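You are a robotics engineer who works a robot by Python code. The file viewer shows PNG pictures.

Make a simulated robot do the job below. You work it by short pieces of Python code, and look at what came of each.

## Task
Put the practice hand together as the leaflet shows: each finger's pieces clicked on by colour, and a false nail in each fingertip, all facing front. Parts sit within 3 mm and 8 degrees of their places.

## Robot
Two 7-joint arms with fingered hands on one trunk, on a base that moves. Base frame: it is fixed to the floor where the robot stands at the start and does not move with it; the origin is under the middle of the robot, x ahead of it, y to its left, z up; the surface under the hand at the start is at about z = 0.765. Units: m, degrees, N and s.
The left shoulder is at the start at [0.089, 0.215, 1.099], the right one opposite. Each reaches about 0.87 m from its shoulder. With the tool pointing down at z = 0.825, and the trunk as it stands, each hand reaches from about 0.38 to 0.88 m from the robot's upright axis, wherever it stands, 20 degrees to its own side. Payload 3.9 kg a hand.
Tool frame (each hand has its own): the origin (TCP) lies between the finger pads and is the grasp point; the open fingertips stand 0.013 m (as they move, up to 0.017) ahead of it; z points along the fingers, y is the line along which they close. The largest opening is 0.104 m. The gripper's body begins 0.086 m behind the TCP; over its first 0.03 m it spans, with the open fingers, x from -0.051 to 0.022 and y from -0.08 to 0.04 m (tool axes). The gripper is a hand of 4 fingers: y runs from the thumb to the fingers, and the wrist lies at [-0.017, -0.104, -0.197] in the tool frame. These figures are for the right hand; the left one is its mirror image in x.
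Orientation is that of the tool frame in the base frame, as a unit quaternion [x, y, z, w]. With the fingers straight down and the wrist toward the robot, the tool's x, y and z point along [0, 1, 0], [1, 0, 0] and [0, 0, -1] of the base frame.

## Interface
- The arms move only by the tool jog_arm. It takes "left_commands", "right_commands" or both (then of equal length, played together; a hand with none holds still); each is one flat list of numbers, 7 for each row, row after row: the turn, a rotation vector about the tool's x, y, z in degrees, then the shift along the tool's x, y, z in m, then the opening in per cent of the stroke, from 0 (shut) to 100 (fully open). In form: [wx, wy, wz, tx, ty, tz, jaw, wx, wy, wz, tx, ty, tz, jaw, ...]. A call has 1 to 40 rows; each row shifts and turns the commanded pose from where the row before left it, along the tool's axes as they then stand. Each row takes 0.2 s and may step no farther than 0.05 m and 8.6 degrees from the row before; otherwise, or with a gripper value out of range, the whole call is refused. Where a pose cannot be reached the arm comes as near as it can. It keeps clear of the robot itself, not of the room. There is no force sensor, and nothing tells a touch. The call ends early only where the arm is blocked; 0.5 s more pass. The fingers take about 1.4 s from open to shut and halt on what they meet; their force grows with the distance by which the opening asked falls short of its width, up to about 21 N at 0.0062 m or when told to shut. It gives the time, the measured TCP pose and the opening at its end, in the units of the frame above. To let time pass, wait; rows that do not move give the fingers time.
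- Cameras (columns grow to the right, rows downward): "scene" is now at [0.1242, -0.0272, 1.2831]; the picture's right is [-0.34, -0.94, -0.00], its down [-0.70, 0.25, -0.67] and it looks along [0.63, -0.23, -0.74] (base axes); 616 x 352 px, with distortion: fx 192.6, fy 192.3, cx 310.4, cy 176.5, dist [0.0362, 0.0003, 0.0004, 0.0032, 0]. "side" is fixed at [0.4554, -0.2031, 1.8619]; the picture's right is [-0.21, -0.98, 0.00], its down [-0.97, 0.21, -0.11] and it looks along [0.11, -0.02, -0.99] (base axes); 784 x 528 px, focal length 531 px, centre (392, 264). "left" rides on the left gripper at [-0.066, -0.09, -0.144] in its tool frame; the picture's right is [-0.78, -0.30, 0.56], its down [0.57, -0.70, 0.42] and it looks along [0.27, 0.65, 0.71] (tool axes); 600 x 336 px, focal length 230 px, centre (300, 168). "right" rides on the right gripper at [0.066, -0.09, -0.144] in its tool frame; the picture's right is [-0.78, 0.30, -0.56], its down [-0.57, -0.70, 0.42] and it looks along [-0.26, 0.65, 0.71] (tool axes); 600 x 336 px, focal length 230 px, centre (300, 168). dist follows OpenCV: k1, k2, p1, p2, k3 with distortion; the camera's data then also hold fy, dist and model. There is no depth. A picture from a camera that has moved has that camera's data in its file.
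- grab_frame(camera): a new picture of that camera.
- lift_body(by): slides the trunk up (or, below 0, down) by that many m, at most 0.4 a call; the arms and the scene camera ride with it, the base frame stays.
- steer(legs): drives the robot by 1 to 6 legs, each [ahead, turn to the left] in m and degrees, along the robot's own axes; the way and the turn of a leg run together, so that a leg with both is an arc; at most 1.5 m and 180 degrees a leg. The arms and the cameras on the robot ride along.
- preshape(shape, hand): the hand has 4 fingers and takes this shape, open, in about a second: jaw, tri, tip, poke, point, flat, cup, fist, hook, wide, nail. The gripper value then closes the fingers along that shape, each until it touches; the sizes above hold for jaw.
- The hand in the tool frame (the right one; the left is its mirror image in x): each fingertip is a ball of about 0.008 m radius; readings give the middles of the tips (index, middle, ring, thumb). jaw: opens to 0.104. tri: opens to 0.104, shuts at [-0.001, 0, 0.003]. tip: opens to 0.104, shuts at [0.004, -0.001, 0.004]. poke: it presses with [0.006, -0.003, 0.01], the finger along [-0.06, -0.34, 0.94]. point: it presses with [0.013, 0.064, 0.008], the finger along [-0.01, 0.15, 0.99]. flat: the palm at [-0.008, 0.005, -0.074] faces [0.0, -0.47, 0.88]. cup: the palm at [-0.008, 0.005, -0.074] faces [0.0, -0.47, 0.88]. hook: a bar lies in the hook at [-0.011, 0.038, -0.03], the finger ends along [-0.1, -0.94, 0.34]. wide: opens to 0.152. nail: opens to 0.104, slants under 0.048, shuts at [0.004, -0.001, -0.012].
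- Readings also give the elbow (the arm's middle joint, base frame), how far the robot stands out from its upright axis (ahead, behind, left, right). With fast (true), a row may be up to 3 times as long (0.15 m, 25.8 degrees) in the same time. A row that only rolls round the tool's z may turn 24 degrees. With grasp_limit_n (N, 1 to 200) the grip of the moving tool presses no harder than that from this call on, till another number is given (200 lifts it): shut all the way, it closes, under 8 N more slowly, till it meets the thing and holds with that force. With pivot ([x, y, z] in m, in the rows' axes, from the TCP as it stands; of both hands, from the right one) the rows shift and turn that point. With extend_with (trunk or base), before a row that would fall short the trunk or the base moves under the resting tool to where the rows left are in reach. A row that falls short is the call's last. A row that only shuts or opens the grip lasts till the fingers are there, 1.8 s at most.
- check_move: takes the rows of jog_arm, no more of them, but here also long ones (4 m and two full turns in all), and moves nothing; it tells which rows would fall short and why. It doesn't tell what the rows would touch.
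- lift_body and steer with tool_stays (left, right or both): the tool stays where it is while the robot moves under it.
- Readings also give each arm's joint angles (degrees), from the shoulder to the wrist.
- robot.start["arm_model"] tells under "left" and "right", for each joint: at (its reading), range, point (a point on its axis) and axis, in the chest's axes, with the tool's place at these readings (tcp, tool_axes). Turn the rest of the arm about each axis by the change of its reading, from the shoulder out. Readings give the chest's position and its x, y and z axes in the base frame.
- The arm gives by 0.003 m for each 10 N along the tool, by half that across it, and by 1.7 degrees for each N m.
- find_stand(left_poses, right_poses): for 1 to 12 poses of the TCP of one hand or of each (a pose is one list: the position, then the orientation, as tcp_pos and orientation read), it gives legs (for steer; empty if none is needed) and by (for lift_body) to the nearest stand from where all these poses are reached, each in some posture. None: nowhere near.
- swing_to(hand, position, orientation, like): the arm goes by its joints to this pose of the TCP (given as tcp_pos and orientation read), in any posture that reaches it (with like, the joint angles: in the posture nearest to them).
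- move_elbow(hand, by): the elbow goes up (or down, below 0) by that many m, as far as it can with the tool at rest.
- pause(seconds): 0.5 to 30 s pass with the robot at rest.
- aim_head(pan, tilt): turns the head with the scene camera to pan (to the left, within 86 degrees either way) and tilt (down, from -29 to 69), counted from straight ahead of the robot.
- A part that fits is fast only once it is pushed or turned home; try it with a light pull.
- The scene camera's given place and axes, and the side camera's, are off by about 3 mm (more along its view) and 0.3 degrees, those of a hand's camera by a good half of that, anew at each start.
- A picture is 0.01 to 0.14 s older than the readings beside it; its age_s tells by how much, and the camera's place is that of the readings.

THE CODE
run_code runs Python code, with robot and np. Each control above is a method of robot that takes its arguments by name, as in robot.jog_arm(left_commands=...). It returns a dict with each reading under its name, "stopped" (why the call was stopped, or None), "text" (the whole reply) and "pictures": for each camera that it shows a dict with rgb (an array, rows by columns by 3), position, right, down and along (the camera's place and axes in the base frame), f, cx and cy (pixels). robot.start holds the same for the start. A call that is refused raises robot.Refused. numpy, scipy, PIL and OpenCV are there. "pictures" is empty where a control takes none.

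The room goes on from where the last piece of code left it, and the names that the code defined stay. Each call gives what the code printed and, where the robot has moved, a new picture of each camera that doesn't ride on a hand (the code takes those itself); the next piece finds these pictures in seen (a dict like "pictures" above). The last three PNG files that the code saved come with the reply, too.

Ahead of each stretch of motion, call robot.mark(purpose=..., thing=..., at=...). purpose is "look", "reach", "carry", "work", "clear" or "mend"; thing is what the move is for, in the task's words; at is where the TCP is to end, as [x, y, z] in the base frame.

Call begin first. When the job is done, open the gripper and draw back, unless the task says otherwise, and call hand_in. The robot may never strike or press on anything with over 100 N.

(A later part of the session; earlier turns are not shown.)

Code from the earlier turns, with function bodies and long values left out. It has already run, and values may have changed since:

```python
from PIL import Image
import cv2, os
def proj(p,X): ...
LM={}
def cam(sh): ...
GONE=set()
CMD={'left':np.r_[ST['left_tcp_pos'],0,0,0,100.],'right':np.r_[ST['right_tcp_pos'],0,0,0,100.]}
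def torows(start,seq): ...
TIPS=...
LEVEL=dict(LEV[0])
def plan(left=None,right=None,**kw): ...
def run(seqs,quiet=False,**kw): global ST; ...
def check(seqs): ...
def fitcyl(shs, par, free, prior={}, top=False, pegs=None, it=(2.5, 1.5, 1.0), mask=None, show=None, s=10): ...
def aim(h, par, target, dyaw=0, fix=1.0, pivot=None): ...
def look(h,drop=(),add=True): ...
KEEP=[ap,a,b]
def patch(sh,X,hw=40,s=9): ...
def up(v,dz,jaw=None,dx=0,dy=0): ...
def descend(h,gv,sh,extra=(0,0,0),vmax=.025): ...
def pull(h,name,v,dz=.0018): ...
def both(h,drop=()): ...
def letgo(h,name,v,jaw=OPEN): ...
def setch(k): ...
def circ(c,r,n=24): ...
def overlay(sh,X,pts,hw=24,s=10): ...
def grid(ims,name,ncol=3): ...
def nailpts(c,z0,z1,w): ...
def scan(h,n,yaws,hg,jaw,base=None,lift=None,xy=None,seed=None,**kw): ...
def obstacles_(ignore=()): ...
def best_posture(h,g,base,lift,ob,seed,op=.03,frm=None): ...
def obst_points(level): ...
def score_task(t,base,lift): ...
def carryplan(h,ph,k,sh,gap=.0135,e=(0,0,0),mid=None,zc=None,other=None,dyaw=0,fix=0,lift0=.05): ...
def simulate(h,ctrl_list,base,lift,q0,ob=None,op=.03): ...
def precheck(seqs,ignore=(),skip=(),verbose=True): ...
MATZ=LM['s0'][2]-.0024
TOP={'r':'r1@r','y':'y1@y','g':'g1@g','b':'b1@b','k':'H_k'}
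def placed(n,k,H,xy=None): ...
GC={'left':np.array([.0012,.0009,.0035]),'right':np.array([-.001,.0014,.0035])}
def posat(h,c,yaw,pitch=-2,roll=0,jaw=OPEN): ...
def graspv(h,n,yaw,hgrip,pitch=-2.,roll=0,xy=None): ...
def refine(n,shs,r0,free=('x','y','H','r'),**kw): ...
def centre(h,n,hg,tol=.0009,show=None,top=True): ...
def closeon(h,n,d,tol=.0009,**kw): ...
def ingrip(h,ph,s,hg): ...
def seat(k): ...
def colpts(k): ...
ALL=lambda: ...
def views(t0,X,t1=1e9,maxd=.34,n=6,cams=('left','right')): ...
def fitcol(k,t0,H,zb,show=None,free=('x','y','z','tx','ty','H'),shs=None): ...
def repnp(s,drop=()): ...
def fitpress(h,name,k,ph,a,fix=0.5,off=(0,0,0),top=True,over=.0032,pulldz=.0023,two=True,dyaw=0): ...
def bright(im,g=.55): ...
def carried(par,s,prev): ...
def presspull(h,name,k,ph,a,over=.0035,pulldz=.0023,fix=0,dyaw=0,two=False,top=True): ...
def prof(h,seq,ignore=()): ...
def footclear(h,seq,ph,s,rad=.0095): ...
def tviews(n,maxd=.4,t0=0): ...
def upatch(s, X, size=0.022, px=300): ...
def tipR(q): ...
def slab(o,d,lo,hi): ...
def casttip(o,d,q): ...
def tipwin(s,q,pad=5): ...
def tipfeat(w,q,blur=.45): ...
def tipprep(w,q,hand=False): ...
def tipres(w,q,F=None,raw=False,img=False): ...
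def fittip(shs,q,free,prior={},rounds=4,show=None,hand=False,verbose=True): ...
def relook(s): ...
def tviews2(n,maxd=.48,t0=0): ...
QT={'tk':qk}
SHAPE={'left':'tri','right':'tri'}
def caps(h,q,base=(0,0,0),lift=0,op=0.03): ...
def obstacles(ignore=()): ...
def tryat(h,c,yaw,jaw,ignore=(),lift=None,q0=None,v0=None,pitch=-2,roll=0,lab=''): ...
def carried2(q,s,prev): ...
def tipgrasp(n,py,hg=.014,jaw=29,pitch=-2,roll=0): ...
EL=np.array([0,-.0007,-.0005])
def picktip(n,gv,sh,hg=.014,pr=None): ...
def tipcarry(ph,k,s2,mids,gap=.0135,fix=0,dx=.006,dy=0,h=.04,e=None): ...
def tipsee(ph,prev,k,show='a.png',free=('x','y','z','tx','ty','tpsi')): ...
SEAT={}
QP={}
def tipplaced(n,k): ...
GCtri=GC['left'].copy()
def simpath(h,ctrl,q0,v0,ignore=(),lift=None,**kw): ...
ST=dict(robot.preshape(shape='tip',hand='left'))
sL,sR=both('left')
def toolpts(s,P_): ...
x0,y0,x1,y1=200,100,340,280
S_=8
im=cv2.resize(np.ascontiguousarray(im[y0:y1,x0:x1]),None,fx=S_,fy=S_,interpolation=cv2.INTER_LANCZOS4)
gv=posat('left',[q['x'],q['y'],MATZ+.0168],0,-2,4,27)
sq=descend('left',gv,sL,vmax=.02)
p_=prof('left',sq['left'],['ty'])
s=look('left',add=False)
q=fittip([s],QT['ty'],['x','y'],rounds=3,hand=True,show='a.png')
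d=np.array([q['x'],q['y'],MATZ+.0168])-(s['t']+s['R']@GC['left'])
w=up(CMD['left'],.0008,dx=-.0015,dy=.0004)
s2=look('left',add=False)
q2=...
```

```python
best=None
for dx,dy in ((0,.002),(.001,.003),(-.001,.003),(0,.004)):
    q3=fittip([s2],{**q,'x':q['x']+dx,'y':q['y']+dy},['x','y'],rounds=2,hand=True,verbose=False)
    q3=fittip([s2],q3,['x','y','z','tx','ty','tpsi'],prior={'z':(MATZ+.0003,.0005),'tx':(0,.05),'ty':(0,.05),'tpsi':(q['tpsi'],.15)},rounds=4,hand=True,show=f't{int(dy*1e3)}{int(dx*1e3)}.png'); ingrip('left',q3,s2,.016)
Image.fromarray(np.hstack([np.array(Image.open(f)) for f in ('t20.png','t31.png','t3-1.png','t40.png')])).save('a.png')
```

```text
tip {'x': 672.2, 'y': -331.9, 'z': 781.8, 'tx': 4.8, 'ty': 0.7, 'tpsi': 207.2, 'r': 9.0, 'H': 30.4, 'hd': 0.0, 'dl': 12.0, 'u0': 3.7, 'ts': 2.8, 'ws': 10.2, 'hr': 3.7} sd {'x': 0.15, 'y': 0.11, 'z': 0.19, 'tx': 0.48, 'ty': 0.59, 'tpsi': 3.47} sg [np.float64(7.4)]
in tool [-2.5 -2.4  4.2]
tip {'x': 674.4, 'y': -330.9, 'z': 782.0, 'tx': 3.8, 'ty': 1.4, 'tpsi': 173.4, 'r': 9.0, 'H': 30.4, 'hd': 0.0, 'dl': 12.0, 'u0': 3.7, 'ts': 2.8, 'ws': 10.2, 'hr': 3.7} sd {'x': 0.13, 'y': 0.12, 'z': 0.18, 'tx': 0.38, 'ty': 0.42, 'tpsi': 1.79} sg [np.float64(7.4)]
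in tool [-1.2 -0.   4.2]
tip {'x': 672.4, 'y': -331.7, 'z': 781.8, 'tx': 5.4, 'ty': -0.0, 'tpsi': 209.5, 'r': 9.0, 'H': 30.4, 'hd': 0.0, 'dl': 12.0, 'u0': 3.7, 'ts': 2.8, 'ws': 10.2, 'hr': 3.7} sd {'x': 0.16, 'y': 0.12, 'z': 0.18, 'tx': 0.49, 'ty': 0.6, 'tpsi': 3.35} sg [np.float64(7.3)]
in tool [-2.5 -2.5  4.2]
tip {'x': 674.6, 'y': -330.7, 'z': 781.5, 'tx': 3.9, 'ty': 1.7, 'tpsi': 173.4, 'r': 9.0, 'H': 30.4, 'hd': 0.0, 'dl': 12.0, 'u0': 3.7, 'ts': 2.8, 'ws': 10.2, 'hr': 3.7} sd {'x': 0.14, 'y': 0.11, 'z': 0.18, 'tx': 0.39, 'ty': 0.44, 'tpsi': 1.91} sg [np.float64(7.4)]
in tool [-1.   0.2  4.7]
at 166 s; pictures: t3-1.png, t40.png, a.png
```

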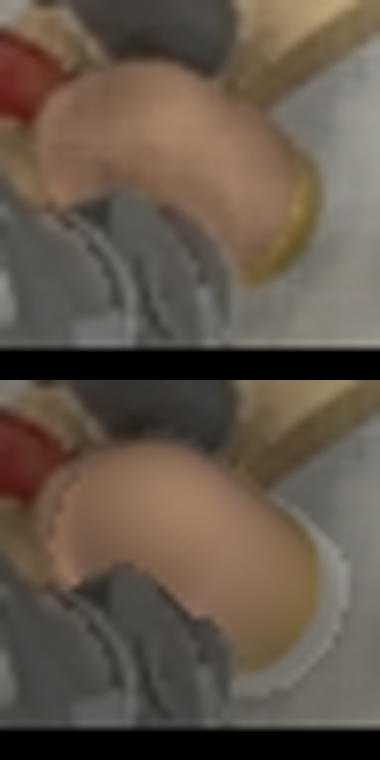

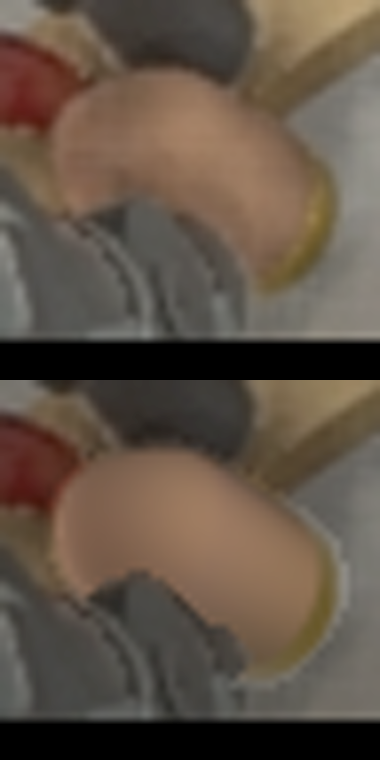

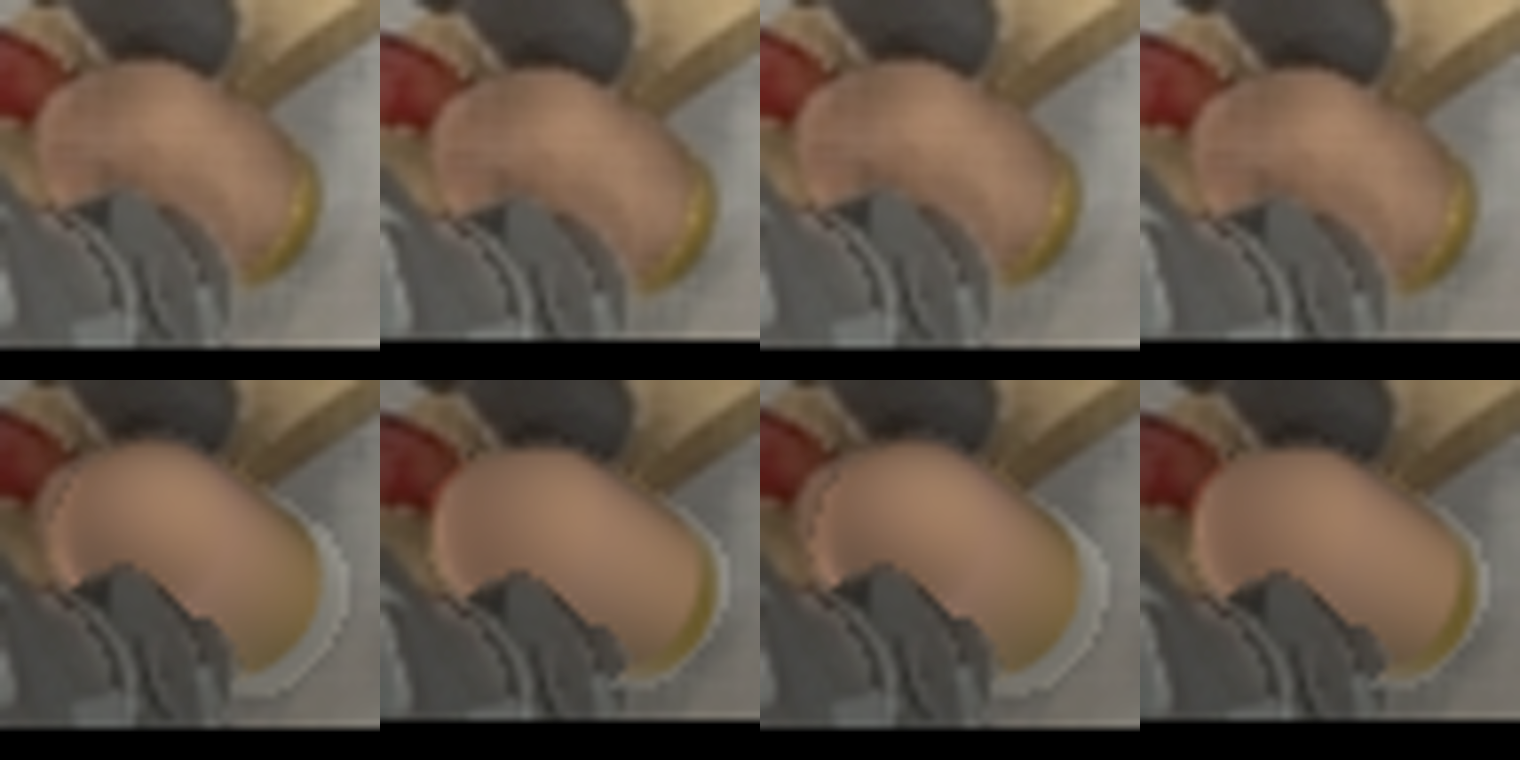

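```python
ph={**q3,'tpsi':np.radians(179),'tcp':s2['t']}
c=CMD['left']; v=aim('left',ph,seat('y')+[0,0,.0155],dyaw=179.6,fix=.7); v[3]%=360; v[:3]+=(s2['t']-c[:3])-np.array([0,0,0]); print(v.round(4))
mids=[[.675,-.31,.90,26,6,0,0],[.665,-.27,.96,72,22,0,0],[.63,-.24,1.03,125,20,8,0],[.56,-.228,1.072,168,2,5,0]]
ctrl=[up(c,.045)]+mids+[up(v,.032,dx=.006),v]
sq=plan(left=ctrl,amax=7.8); precheck(sq); pr=prof('left',np.array([*sq['left'],up(v,-.0165)])); footclear('left',sq['left'],ph,s2); check(sq)
rows=np.array(torows(c,sq['left'])).reshape(-1,7); print(len(rows),np.linalg.norm(rows[:,:3],axis=1).max(),np.linalg.norm(rows[:,3:6],axis=1).max())
assert min(pr)>=2
robot.mark(purpose='carry',thing='yellow fingertip',at=[float(x) for x in v[:3]])
run(sq)
a,b=both('left',[TOP['y']])
Image.fromarray(np.vstack([cv2.resize(bright(x['p']['rgb'],.75),None,fx=2,fy=2,interpolation=cv2.INTER_LANCZOS4) for x in (a,b)])).save('a.png')
Image.fromarray(bright(np.hstack([patch(x,seat('y')+[0,0,.02],40,9) for x in (a,b)]),.7)).save('b.png')
```

```text
[  0.4943  -0.2301   1.0353 179.6553  -3.1965   1.2933   0.    ]
rows 87 clear {'left': (np.float64(0.0055), 'i2', 0)} arms (np.float64(0.061), 'wrist', 3) ikerr {'left': np.float64(0.0002)} {'left': [82.0, 68.0, -79.0, 99.0, -43.0, 86.0, 81.0]}
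6:i2 8:i2 19:i3 36:i3 50:i3 61:i3 73:i3 84:i3 93:i2 101:i2 110:i2 120:i2 118:r1 110:r1 103:r1 98:r1 92:r1 86:r1 82:r1 77:r1 72:r1 68:r1 66:r1 65:r1 59:i2 51:i2 36:i3 21:th2 17:th2 5:th2 | joint margin 11
foot clearance [14, 14, 15, 28, 43, 55, 67, 78, 88, 99, 108, 118, 128, 138, 138, 135, 129, 123, 116, 109, 100, 91, 82, 72, 60, 44, 22, 10, 7]
['every row is in reach']
29 7.627301679494328 0.029819761115743366
t 172.0 chest [0.1126, -0.0401, 1.1725]
left cmd [0.4943, -0.2301, 1.0353, 179.6553, -3.1965, 1.2933, 0.0] meas-cmd mm [ 0.9 -0.5 -0.6] deg [-0.09 -0.36  0.06] w 0.0102 q [82.6, 68.4, -80.0, 99.3, -42.3, 85.4, 81.2]
   tips [[-0.0076, 0.0121, 0.005], [0.0103, -0.0023, -0.0572], [0.0305, -0.0041, -0.0639], [0.0009, -0.0144, 0.0021]]
left 8 marks left tcp [ 0.493  -0.2298  1.035 ] d [-0.02 -0.02  0.06] [0.4 0.2 0.1] vision-cmd [-1.3  0.3 -0.3] [-0.11 -0.44  0.06]
right 14 marks right tcp [ 0.4194 -0.4016  0.9766] d [ 0.06 -0.08 -0.01] [-0.3 -0.1 -1. ] vision-cmd [-0.6 -1.6  1.6] [-0.18  0.06 -0.15]
at 172 s; pictures: scene, side, a.png, b.png
```

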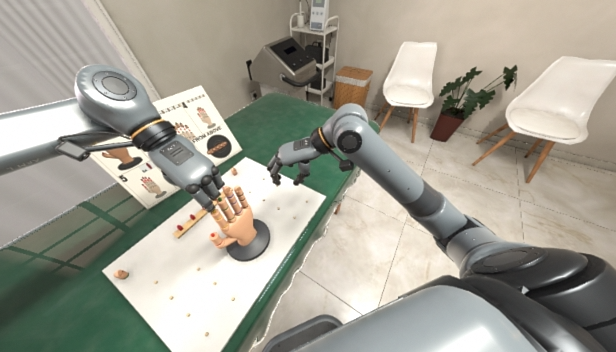

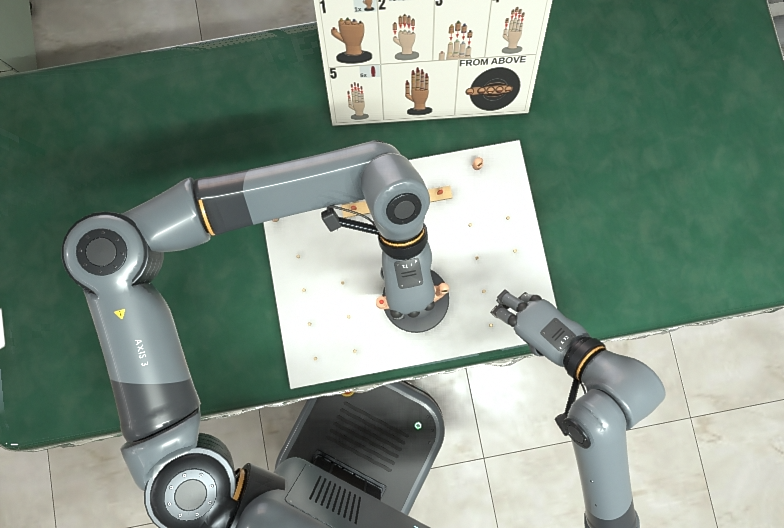

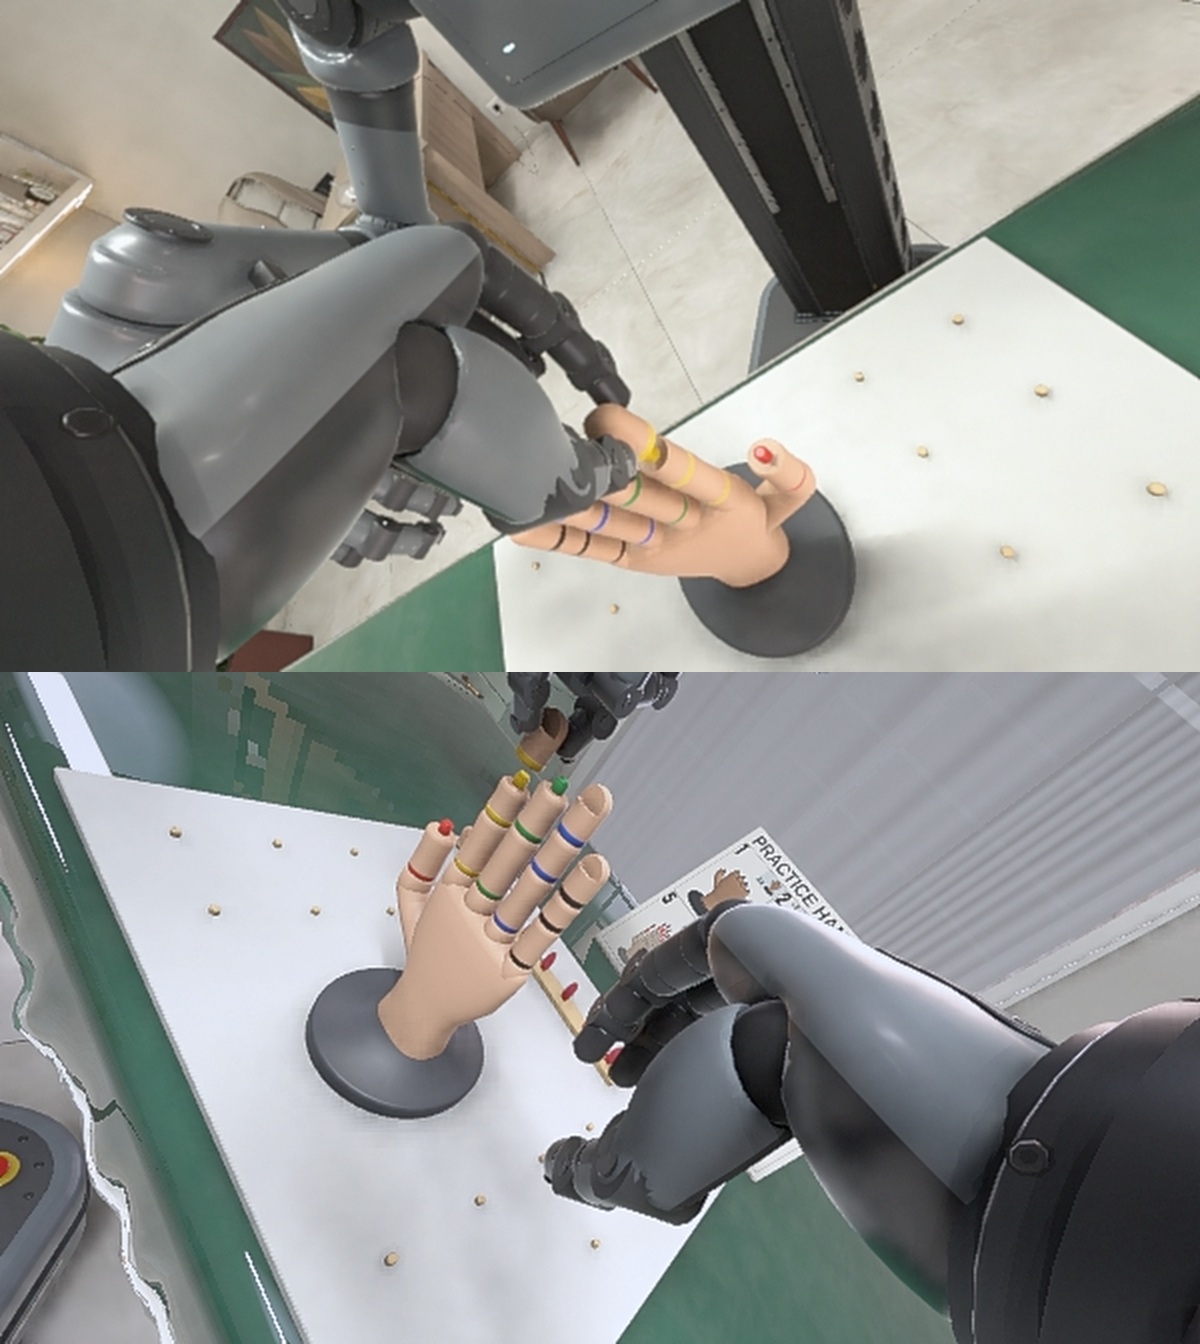

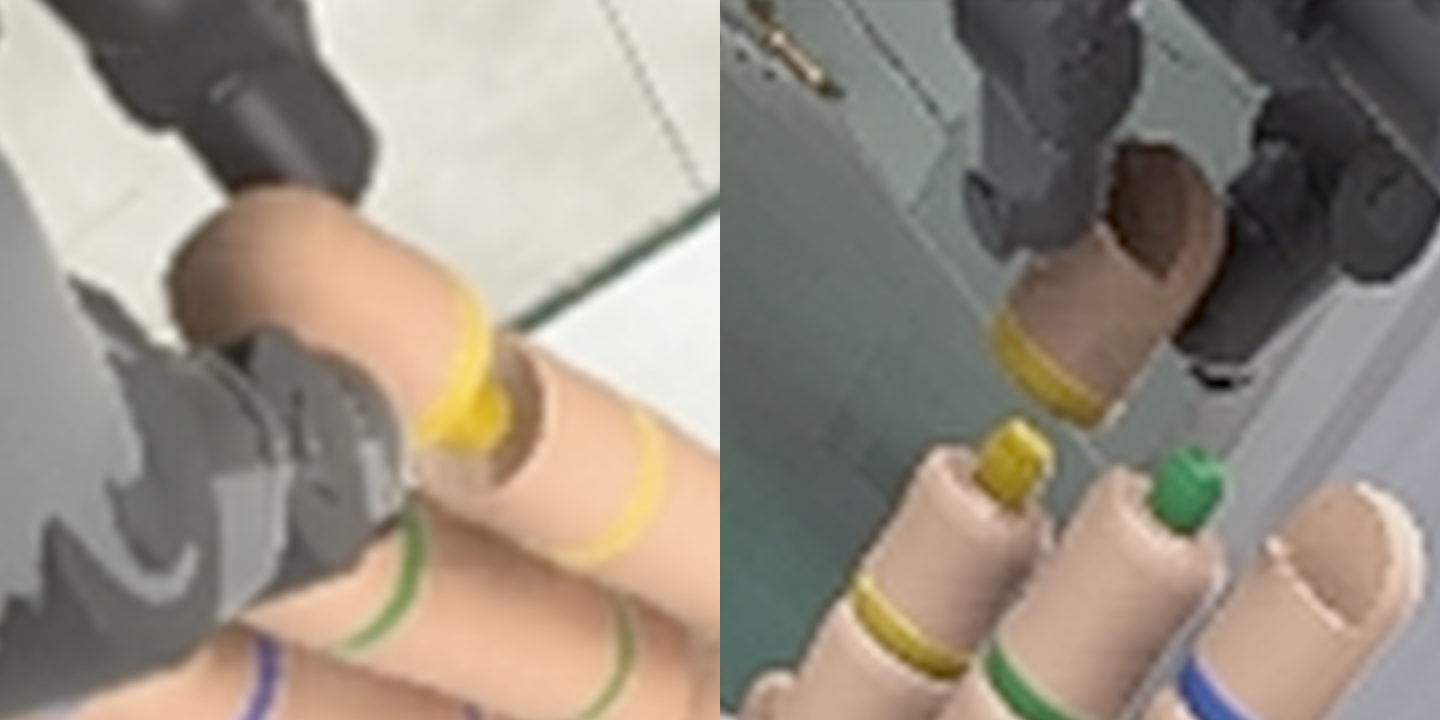

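```python
q0=carried2(ph,a,s2); q0.pop('tcp'); print('pred',np.round([q0['x']*1e3,q0['y']*1e3,q0['z']*1e3,*np.degrees([q0['tx'],q0['ty'],q0['tpsi']])],1))
fs=[]
for i,(dx,dy,ty_,ps) in enumerate(((0,0,0,0),(0,.002,.1,-5),(-.001,.002,.1,5))):
    q1=fittip([a,b],{**q0,'x':q0['x']+dx,'y':q0['y']+dy,'ty':q0['ty']+ty_,'tpsi':np.radians(ps)},['x','y','z','tx','ty'],rounds=3,hand=True,verbose=False)
    q1=fittip([a,b],q1,['x','y','z','tx','ty','tpsi'],rounds=3,hand=True,show=f't{i}.png'); fs.append(q1)
Image.fromarray(np.hstack([np.array(Image.open(f't{i}.png')) for i in range(3)])).resize((1710,570)).save('a.png'); print(seat('y'))
```

```text
pred [ 492.8 -229.3 1014.3   -1.4   -0.8   -1.1]
tip {'x': 492.5, 'y': -227.5, 'z': 1014.7, 'tx': 0.9, 'ty': 2.8, 'tpsi': 8.7, 'r': 9.0, 'H': 30.4, 'hd': 0.0, 'dl': 12.0, 'u0': 3.7, 'ts': 2.8, 'ws': 10.2, 'hr': 3.7} sd {'x': 0.09, 'y': 0.07, 'z': 0.05, 'tx': 0.24, 'ty': 0.23, 'tpsi': 0.8} sg [np.float64(7.2), np.float64(6.6)]
tip {'x': 493.3, 'y': -227.1, 'z': 1014.6, 'tx': 0.7, 'ty': 1.3, 'tpsi': 8.5, 'r': 9.0, 'H': 30.4, 'hd': 0.0, 'dl': 12.0, 'u0': 3.7, 'ts': 2.8, 'ws': 10.2, 'hr': 3.7} sd {'x': 0.07, 'y': 0.06, 'z': 0.05, 'tx': 0.2, 'ty': 0.16, 'tpsi': 0.71} sg [np.float64(7.1), np.float64(7.0)]
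tip {'x': 493.1, 'y': -227.3, 'z': 1014.7, 'tx': 0.4, 'ty': 1.6, 'tpsi': 9.2, 'r': 9.0, 'H': 30.4, 'hd': 0.0, 'dl': 12.0, 'u0': 3.7, 'ts': 2.8, 'ws': 10.2, 'hr': 3.7} sd {'x': 0.07, 'y': 0.06, 'z': 0.05, 'tx': 0.2, 'ty': 0.17, 'tpsi': 0.68} sg [np.float64(6.9), np.float64(7.0)]
[ 0.494  -0.2295  0.9991]
at 172 s; pictures: t1.png, t2.png, a.png
```

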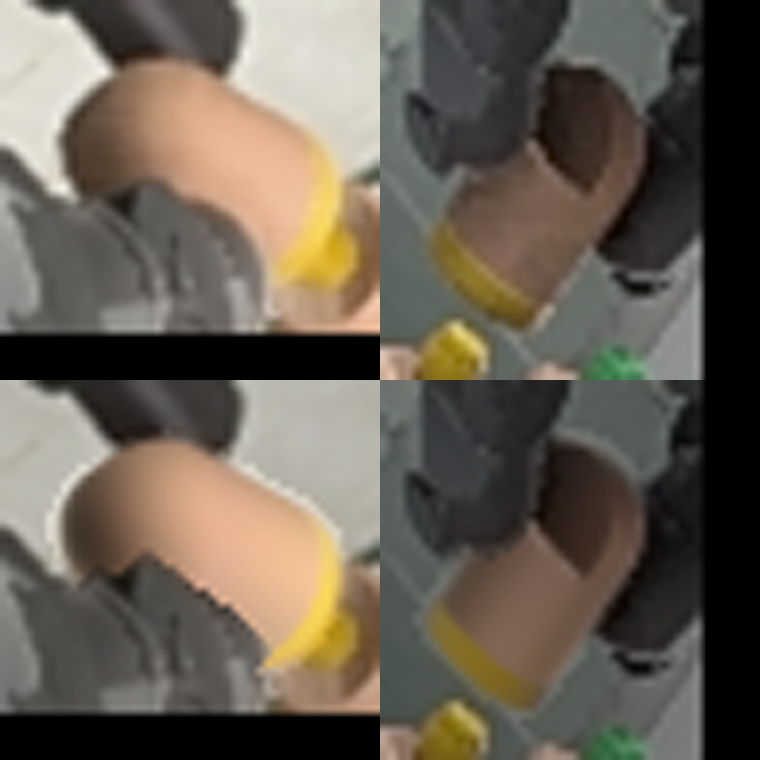

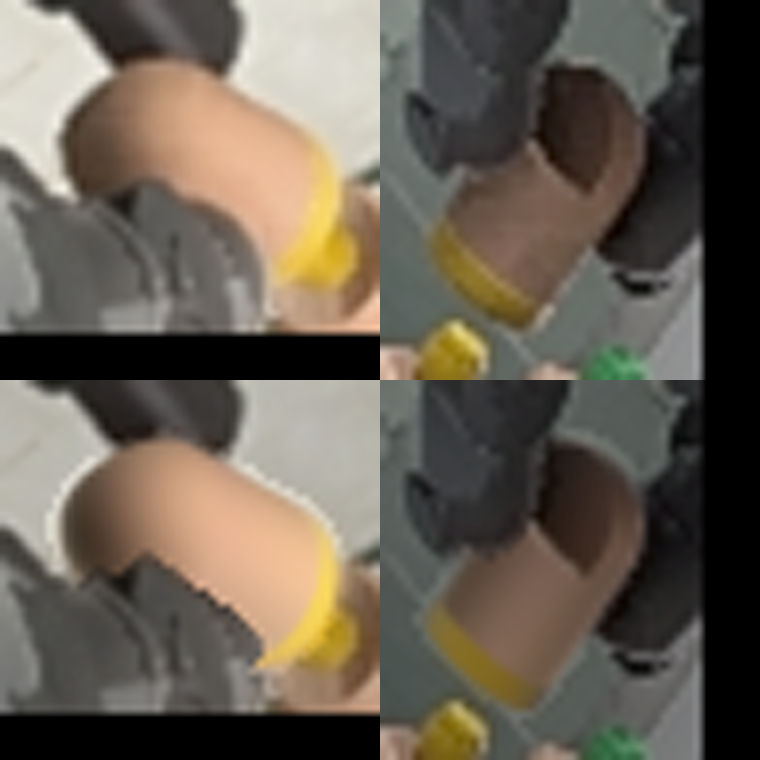

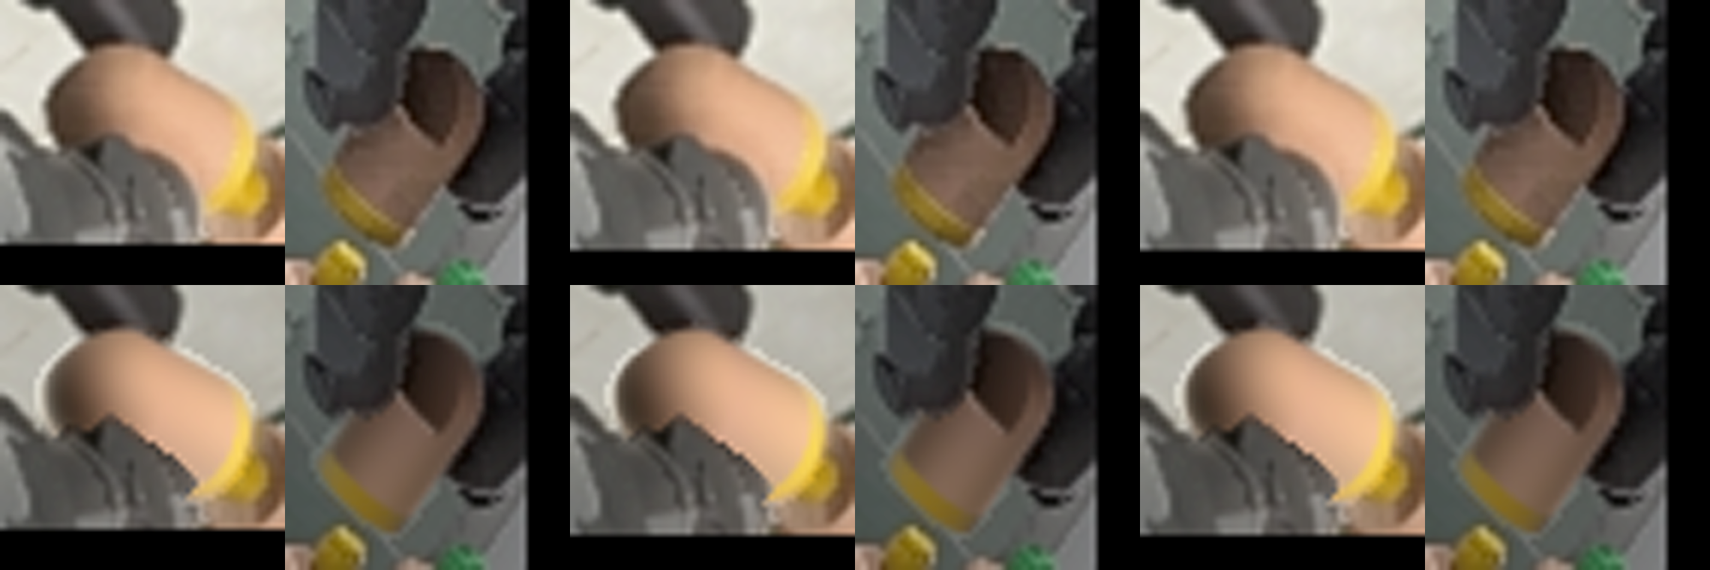

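```python
ph2={**fs[2],'tcp':a['t']}
v=aim('left',ph2,seat('y')+[0,0,.0112],dyaw=-10.2,fix=.8); v[3]%=360
sq=plan(left=[v],amax=7); prof('left',np.array([*sq['left'],up(v,-.012)]))
robot.mark(purpose='carry',thing='yellow fingertip',at=[float(x) for x in v[:3]])
run(sq)
a_prev=a
a,b,ph3=tipsee(ph2,a_prev,'y')
setch('y'); c=seat('y'); par=dict(x=c[0],y=c[1],z=c[2]-.0225,tx=0,ty=0,r=.009,r2=.009,H=.0225,hr=.0038,hp=.0039); qq=fitcyl([a,b],par,['x','y','z'],top=True,it=(1.5,1,1))
Image.fromarray(bright(np.hstack([patch(x,seat('y')+[0,0,.015],36,10) for x in (a,b)]),.7)).save('b.png')
```

```text
17:th2 16:th2 14:th2 13:th2 12:th2 6:i3 | joint margin 24
t 173.3 chest [0.1128, -0.0401, 1.1725]
left cmd [0.4943, -0.2321, 1.0309, 169.4231, -1.9155, 1.5847, 0.0] meas-cmd mm [ 1.1  1.  -0.6] deg [ 0.02 -0.03 -0.04] w 0.0102 q [83.5, 64.3, -80.2, 96.4, -44.5, 90.9, 74.5]
   tips [[-0.0076, 0.0121, 0.005], [0.0103, -0.0023, -0.0572], [0.0305, -0.0041, -0.0639], [0.0009, -0.0144, 0.0021]]
left 9 marks left tcp [ 0.4937 -0.2316  1.0301] d [ 0.04 -0.1   0.01] [-0.3 -0.5  1.2] vision-cmd [-0.7  0.5 -0.8] [ 0.03 -0.01  0.12]
right 16 marks right tcp [ 0.4194 -0.4019  0.9763] d [ 0.12 -0.08  0.02] [-0.3  0.5 -1. ] vision-cmd [-0.6 -1.9  1.3] [-0.13  0.03 -0.14]
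pred [ 494.5 -229.2 1009.8    0.3    0.7   -0.9]
tip {'x': 494.6, 'y': -229.0, 'z': 1009.3, 'tx': 1.0, 'ty': -0.2, 'tpsi': -1.7, 'r': 9.0, 'H': 30.4, 'hd': 0.0, 'dl': 12.0, 'u0': 3.7, 'ts': 2.8, 'ws': 10.2, 'hr': 3.7} sd {'x': 0.05, 'y': 0.06, 'z': 0.05, 'tx': 0.22, 'ty': 0.14, 'tpsi': 0.78} sg [np.float64(7.8), np.float64(9.3)]
in tool [-2.6 -0.6  6.8]
seat [ 494.  -229.5  999.1]
fit {'x': 494.07, 'y': -229.47, 'z': 976.9, 'tx': 0.0, 'ty': 0.0, 'r': 9.0, 'r2': 9.0, 'H': 22.5, 'hr': 3.8, 'hp': 3.9} sd {'x': 0.09, 'y': 0.06, 'z': 0.08} n [44, 70]
at 173 s; pictures: scene, side, a.png, b.png
```

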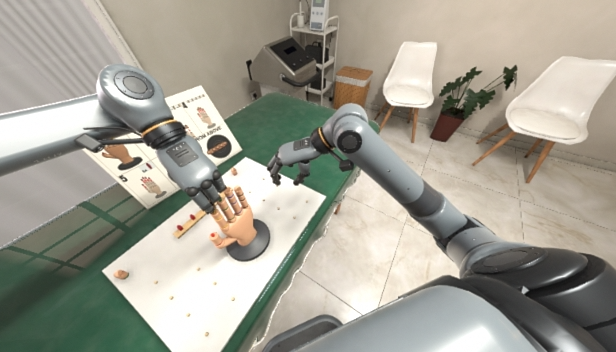

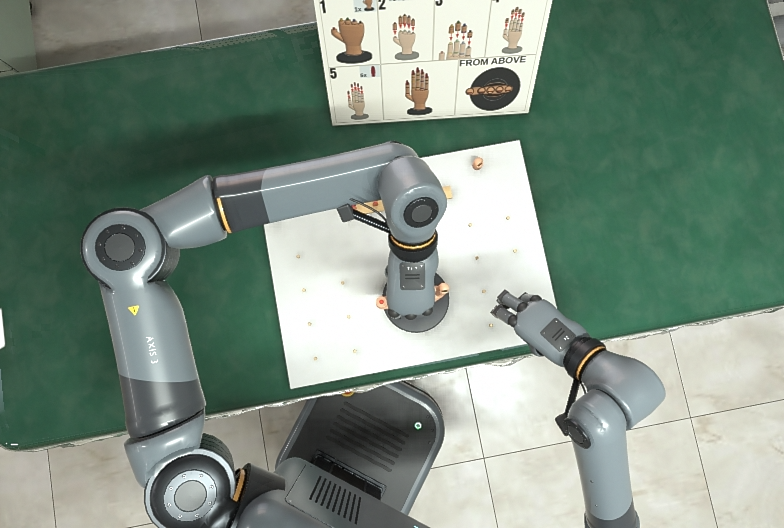

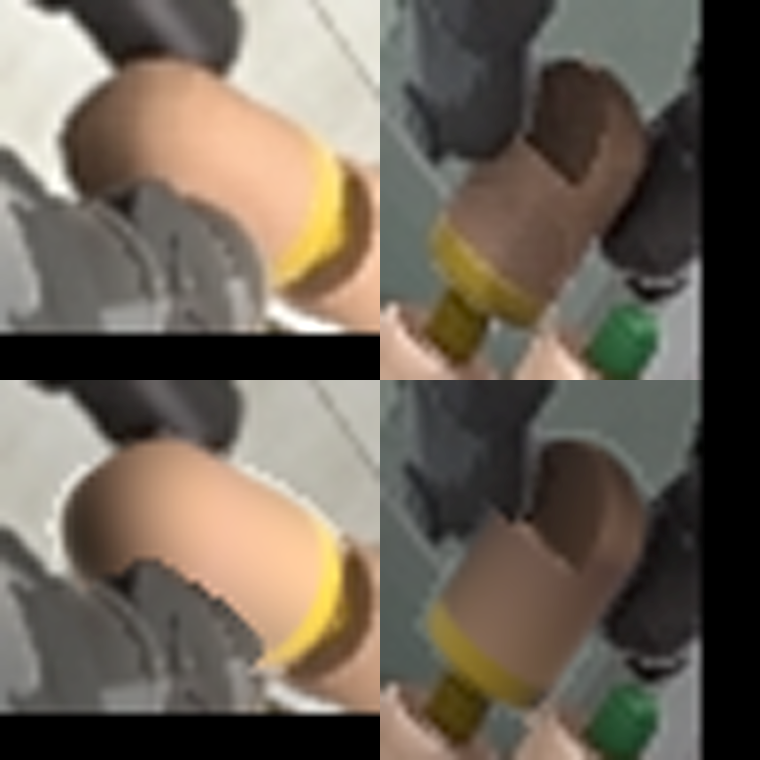

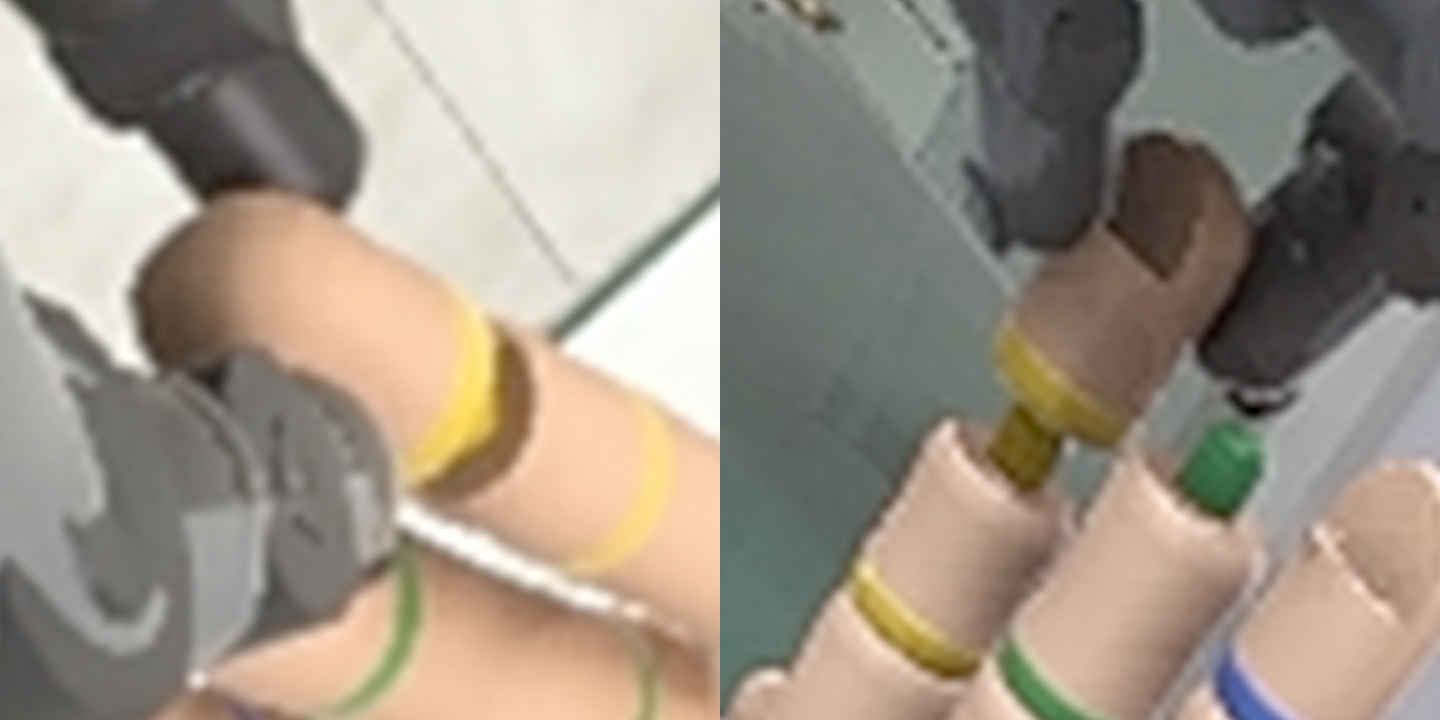

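```python
LM[TOP['y']][2]+=.0005
v,ok=presspull('left','yellow fingertip','y',ph3,a,over=.0037,fix=0,dyaw=0,two=True)
K4=KEEP[-4:]; print([k_['cam'] for k_ in K4])
q=carried2(ph3,K4[0],a); q.pop('tcp'); q.update(x=seat('y')[0],y=seat('y')[1],z=seat('y')[2]+.0005,tx=0,ty=0)
q=fittip(K4[:2],q,['x','y','z','tx','ty','tpsi'],rounds=3,hand=True)
if ok: q=fittip(K4[2:],q,['x','y','z','tx','ty','tpsi'],rounds=3,hand=True,show='b.png')
print(ST['left_fingertips'])
```

```text
left 8 marks left tcp [ 0.493  -0.2317  1.0201] d [ 0.02 -0.02  0.05] [0.2 0.3 1.4] vision-cmd [-0.7  0.8  2.5] [-0.06 -0.05  0.18]
foot by the hand [ 493.9 -229.2  999.2] seat [ 494.  -229.5  999.6] arm gave 3.3
right 14 marks right tcp [ 0.4195 -0.4014  0.9766] d [-0.    0.14 -0.07] [-0.   0.1 -1. ] vision-cmd [-0.5 -1.4  1.6] [-0.13  0.05 -0.1 ]
left 8 marks left tcp [ 0.493  -0.2323  1.0209] d [ 0.03 -0.12 -0.01] [-0.1 -1.   1.3] vision-cmd [-0.8  0.2 -2.6] [ 0.16 -0.03  0.11]
under the pull mm: hand rose 0.79 arm held back 1.81
right 14 marks right tcp [ 0.4199 -0.4016  0.9763] d [ 0.05  0.07 -0.12] [-0.1 -0.5 -0.2] vision-cmd [-0.1 -1.6  1.3] [-0.12  0.08 -0.14]
OK
['left', 'right', 'left', 'right']
tip {'x': 493.6, 'y': -229.6, 'z': 1000.1, 'tx': -0.7, 'ty': 1.4, 'tpsi': -1.7, 'r': 9.0, 'H': 30.4, 'hd': 0.0, 'dl': 12.0, 'u0': 3.7, 'ts': 2.8, 'ws': 10.2, 'hr': 3.7} sd {'x': 0.08, 'y': 0.08, 'z': 0.05, 'tx': 0.25, 'ty': 0.19, 'tpsi': 0.86} sg [np.float64(7.7), np.float64(9.2)]
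tip {'x': 493.4, 'y': -230.1, 'z': 1000.0, 'tx': -1.1, 'ty': 2.0, 'tpsi': -1.8, 'r': 9.0, 'H': 30.4, 'hd': 0.0, 'dl': 12.0, 'u0': 3.7, 'ts': 2.8, 'ws': 10.2, 'hr': 3.7} sd {'x': 0.08, 'y': 0.08, 'z': 0.06, 'tx': 0.26, 'ty': 0.19, 'tpsi': 0.91} sg [np.float64(8.4), np.float64(9.8)]
[[-0.0076, 0.0121, 0.005], [0.0103, -0.0023, -0.0572], [0.0305, -0.0041, -0.0639], [0.0, -0.014, 0.0022]]
at 175 s; pictures: scene, side, a.png, b.png
```

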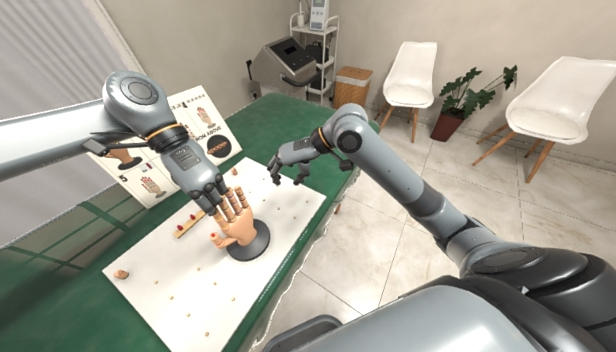

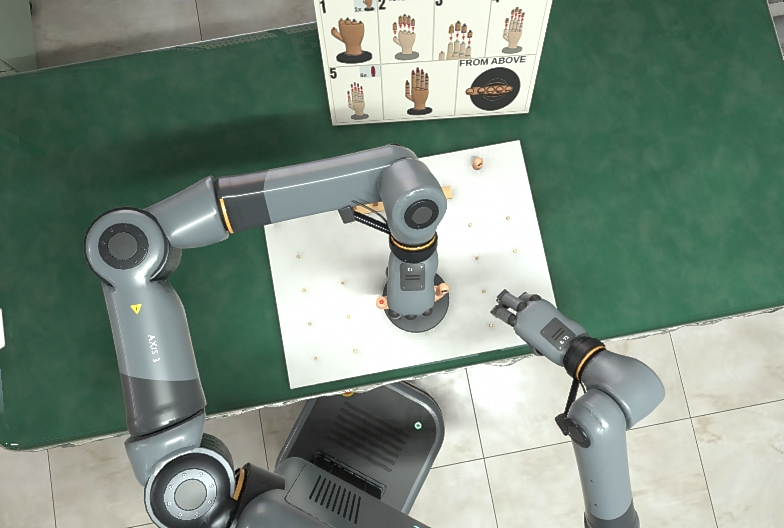

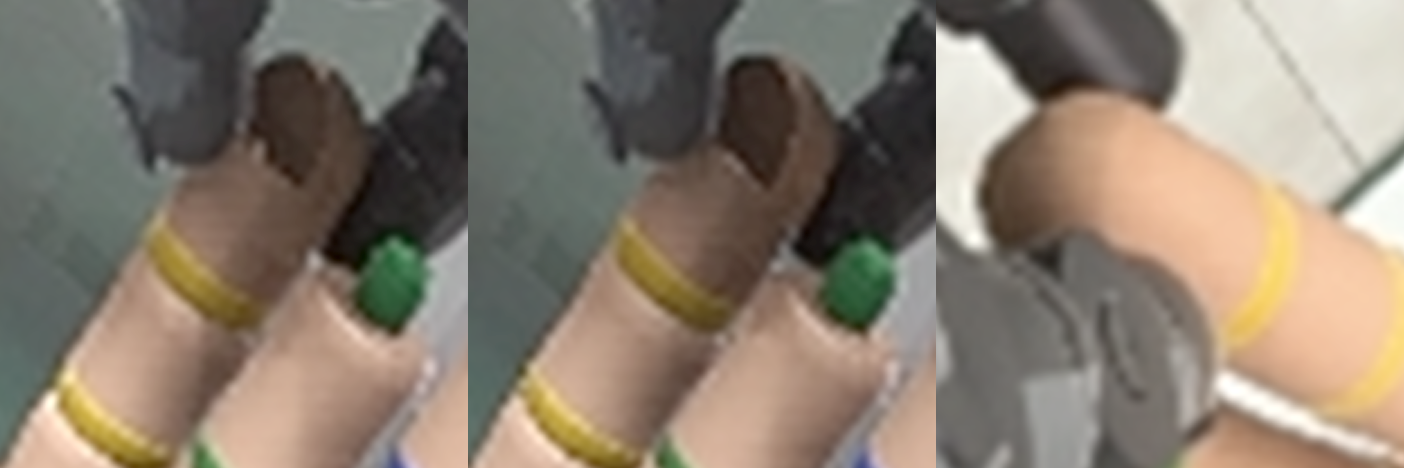

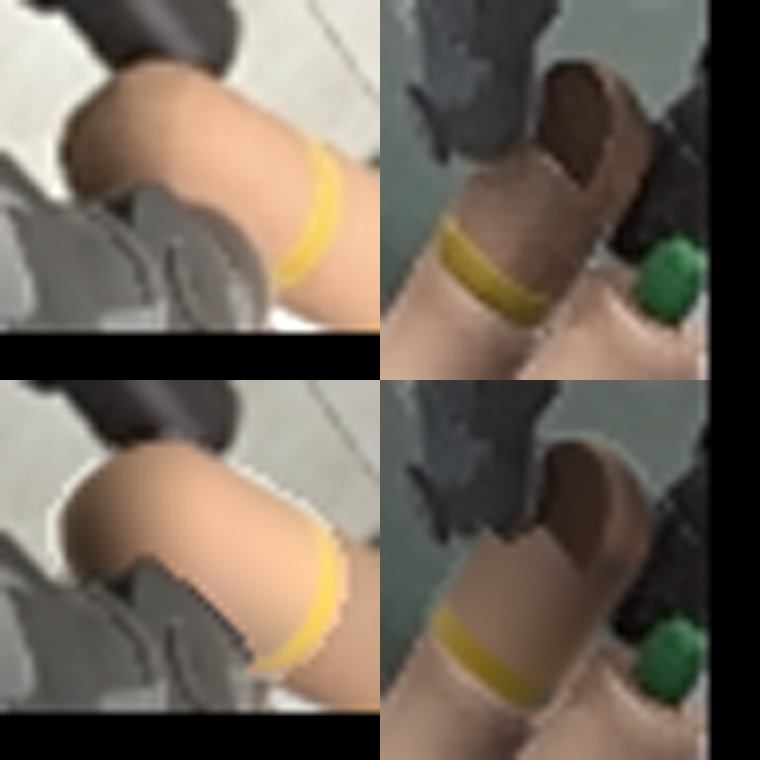

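```python
letgo('left','yellow fingertip',v,31); tipplaced('ty','y'); SEAT['y'][2]=1.0; QP['y']['z']=1.0; LEVEL['y']+=.001
c=CMD['left']; top=np.array([.515,-.222,1.078,160,2,2,31.])
q1,seq1=simpath('left',[up(c,.036),top],ST['left_joint angles'],c)
SHAPE['left']='tri'; GCtip=GC['left'].copy(); GC['left']=GCtri.copy()
for py in (0,-4,4): tryat('left',seat('g')+[0,0,.0145],py,12,q0=[105,55,-88,120,-103,98,-56],v0=np.array([.49,-.25,1.05,0,-2,0,12]),lab='place g')
gv=tipgrasp('tg',0); hv=up(gv,.05); hv[:3]-=EL
q2,seq2=simpath('left',[[.575,-.185,1.075,135,14,4,80],[.66,-.09,1.0,95,16,0,45],[.71,-.025,.905,62,2,0,30],hv],q1,up(top,0,100),['tg'],amax=7.8)
simpath('left',[gv],q2,hv,['tg']);
```

```text
clear 7i3 7i3 15i3 30i3 36i3
margin 24j6 22j6 18j6 15j6 15j6 | max dq 5 arms 103 [ 88.  65. -78.  94. -45. 100.  69.]
place g l yaw 0 ik 0.0 margin 15 path 9 [ 108.   57.  -86.  122. -101.  100.  -57.] arm 126 j7 hand 1.8 i3
place g l yaw -4 ik 0.0 margin 17 path 10 [ 107.   58.  -86.  123. -102.   98.  -60.] arm 127 j7 hand 0.7 i3
place g l yaw 4 ik 0.0 margin 13 path 8 [ 108.   55.  -87.  120. -100.  102.  -54.] arm 126 j7 hand 1.1 m3
clear 46m3 42m3 41m3 44m3 56m3 75r1 89r1 108r1 128r2 149r2 147cam 129cam 112cam 99cam 90cam 90cam 93cam 97cam
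margin 14j6 13j6 11j6 9j6 7j6 6j6 6j6 6j6 7j6 8j6 9j6 11j6 13j6 15j6 18j6 21j6 24j6 24j6 | max dq 10 arms 145 [  71.   85.  -90.  106. -117.   91.  -45.]
clear 99cam 99cam 99cam 99cam
margin 25j6 26j6 28j6 28j6 | max dq 2 arms 282 [  67.   80.  -92.  102. -120.   87.  -42.]
at 177 s; pictures: scene, side
```

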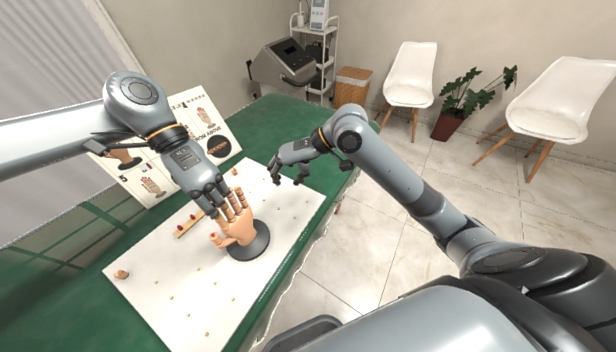

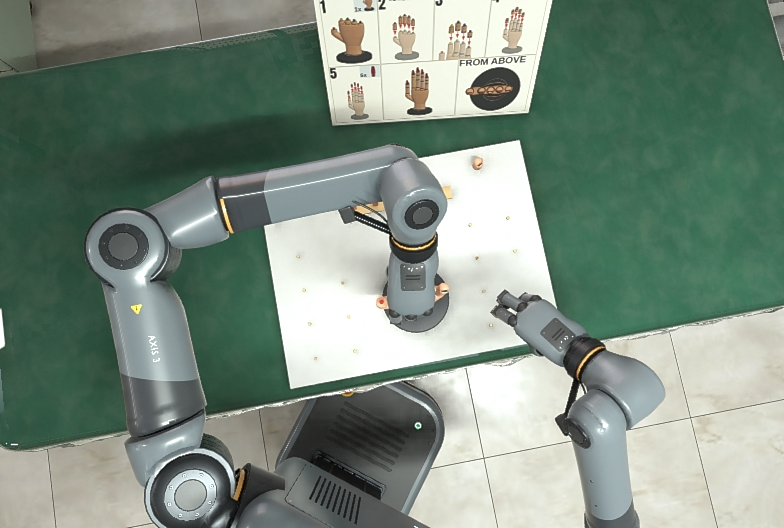

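```python
SHAPE['left']='tip'
robot.mark(purpose='clear',thing='yellow fingertip',at=[float(x) for x in top[:3]])
run({'left':seq1},quiet=True)
gv=tipgrasp('tg',1.5); hv=up(gv,.05); hv[:3]-=EL
robot.mark(purpose='reach',thing='green fingertip',at=[float(x) for x in gv[:3]])
ST=dict(robot.preshape(shape='tri',hand='left')); SHAPE['left']='tri'; CMD['left'][6]=100
sT,sTr=both('left')
sq=plan(left=[[.575,-.185,1.07,136,18,4,80],[.66,-.09,.995,96,20,0,45],[.71,-.025,.905,63,3,0,30],hv],amax=7.8); precheck(sq); pr=prof('left',np.vstack([sq['left'],gv]),['tg']); check(sq)
assert min(pr)>=10
run(sq)
sL,sR=both('left')
Image.fromarray(np.vstack([cv2.resize(bright(x['p']['rgb'],.75),None,fx=2,fy=2,interpolation=cv2.INTER_LANCZOS4) for x in (sL,sR)])).save('b.png')
q=fittip([sL],QT['tg'],['x','y','tpsi'],rounds=3,hand=True)
QP['y']=fittip([sR,sTr,sT],QP['y'],['x','y','z','tpsi','H','dl','u0'],rounds=3,hand=True,show='a.png')
```

```text
left 10 marks left tcp [ 0.5142 -0.222   1.077 ] d [-0.02  0.01  0.04] [-0.  -1.4  0.3] vision-cmd [-0.8 -0.  -1. ] [-0.3  -0.15  0.08]
right 15 marks right tcp [ 0.4195 -0.4019  0.9765] d [ 0.04  0.06 -0.12] [ 0.2 -0.6 -0.4] vision-cmd [-0.5 -1.9  1.5] [-0.13  0.07 -0.13]
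rows 54 clear {'left': (np.float64(0.0298), 'th2', 53)} arms (np.float64(0.143), 'r1', 0) ikerr {'left': np.float64(0.0002)} {'left': [71.0, 84.0, -91.0, 106.0, -117.0, 91.0, -44.0]}
46:m3 41:m3 39:m3 41:m3 52:m3 71:r1 85:r1 105:r1 127:r2 149:r2 146:cam 127:cam 111:cam 97:cam 88:cam 87:cam 90:cam 94:cam 95:cam | joint margin 10
['every row is in reach']
t 183.3 chest [0.1126, -0.0383, 1.1736]
left cmd [0.7186, -0.0178, 0.8493, 55.4369, -2.0, 0.0, 29.0] meas-cmd mm [ 0.8 -0.6 -0.4] deg [-0.2  -0.39 -0.25] w 0.0314 q [69.8, 84.4, -89.5, 105.7, -117.4, 91.1, -43.8]
   tips [[-0.0087, 0.0234, 0.0037], [0.0113, 0.0232, 0.0042], [0.0292, -0.0067, -0.0539], [0.0, -0.0236, 0.0038]]
left 0 marks left tcp [ 0.7176 -0.0181  0.8474] d [0. 0. 0.] [0. 0. 0.] vision-cmd [-1.  -0.2 -1.9] [-0.17 -0.19 -0.14]
right 15 marks right tcp [ 0.4194 -0.4016  0.9765] d [ 0.04  0.08 -0.13] [ 0.  -0.5 -0.3] vision-cmd [-0.6 -1.6  1.5] [-0.15  0.05 -0.14]
tip {'x': 718.5, 'y': -17.4, 'z': 781.3, 'tx': 0.0, 'ty': 0.0, 'tpsi': 51.5, 'r': 9.1, 'H': 33.1, 'hd': 0.0, 'dl': 13.6, 'u0': 3.5, 'ts': 2.9, 'ws': 10.5, 'hr': 3.7} sd {'x': 0.04, 'y': 0.03, 'tpsi': 0.69} sg [np.float64(8.1)]
tip {'x': 494.6, 'y': -229.2, 'z': 1000.0, 'tx': 0.0, 'ty': 0.0, 'tpsi': -1.4, 'r': 9.0, 'H': 30.6, 'hd': 0.0, 'dl': 12.0, 'u0': 3.5, 'ts': 2.8, 'ws': 10.2, 'hr': 3.7} sd {'x': 0.06, 'y': 0.04, 'z': 0.06, 'tpsi': 0.8, 'H': 0.07, 'dl': 0.14, 'u0': 0.08} sg [np.float64(10.3), np.float64(10.7), np.float64(7.0)]
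at 183 s; pictures: scene, side, b.png, a.png
```

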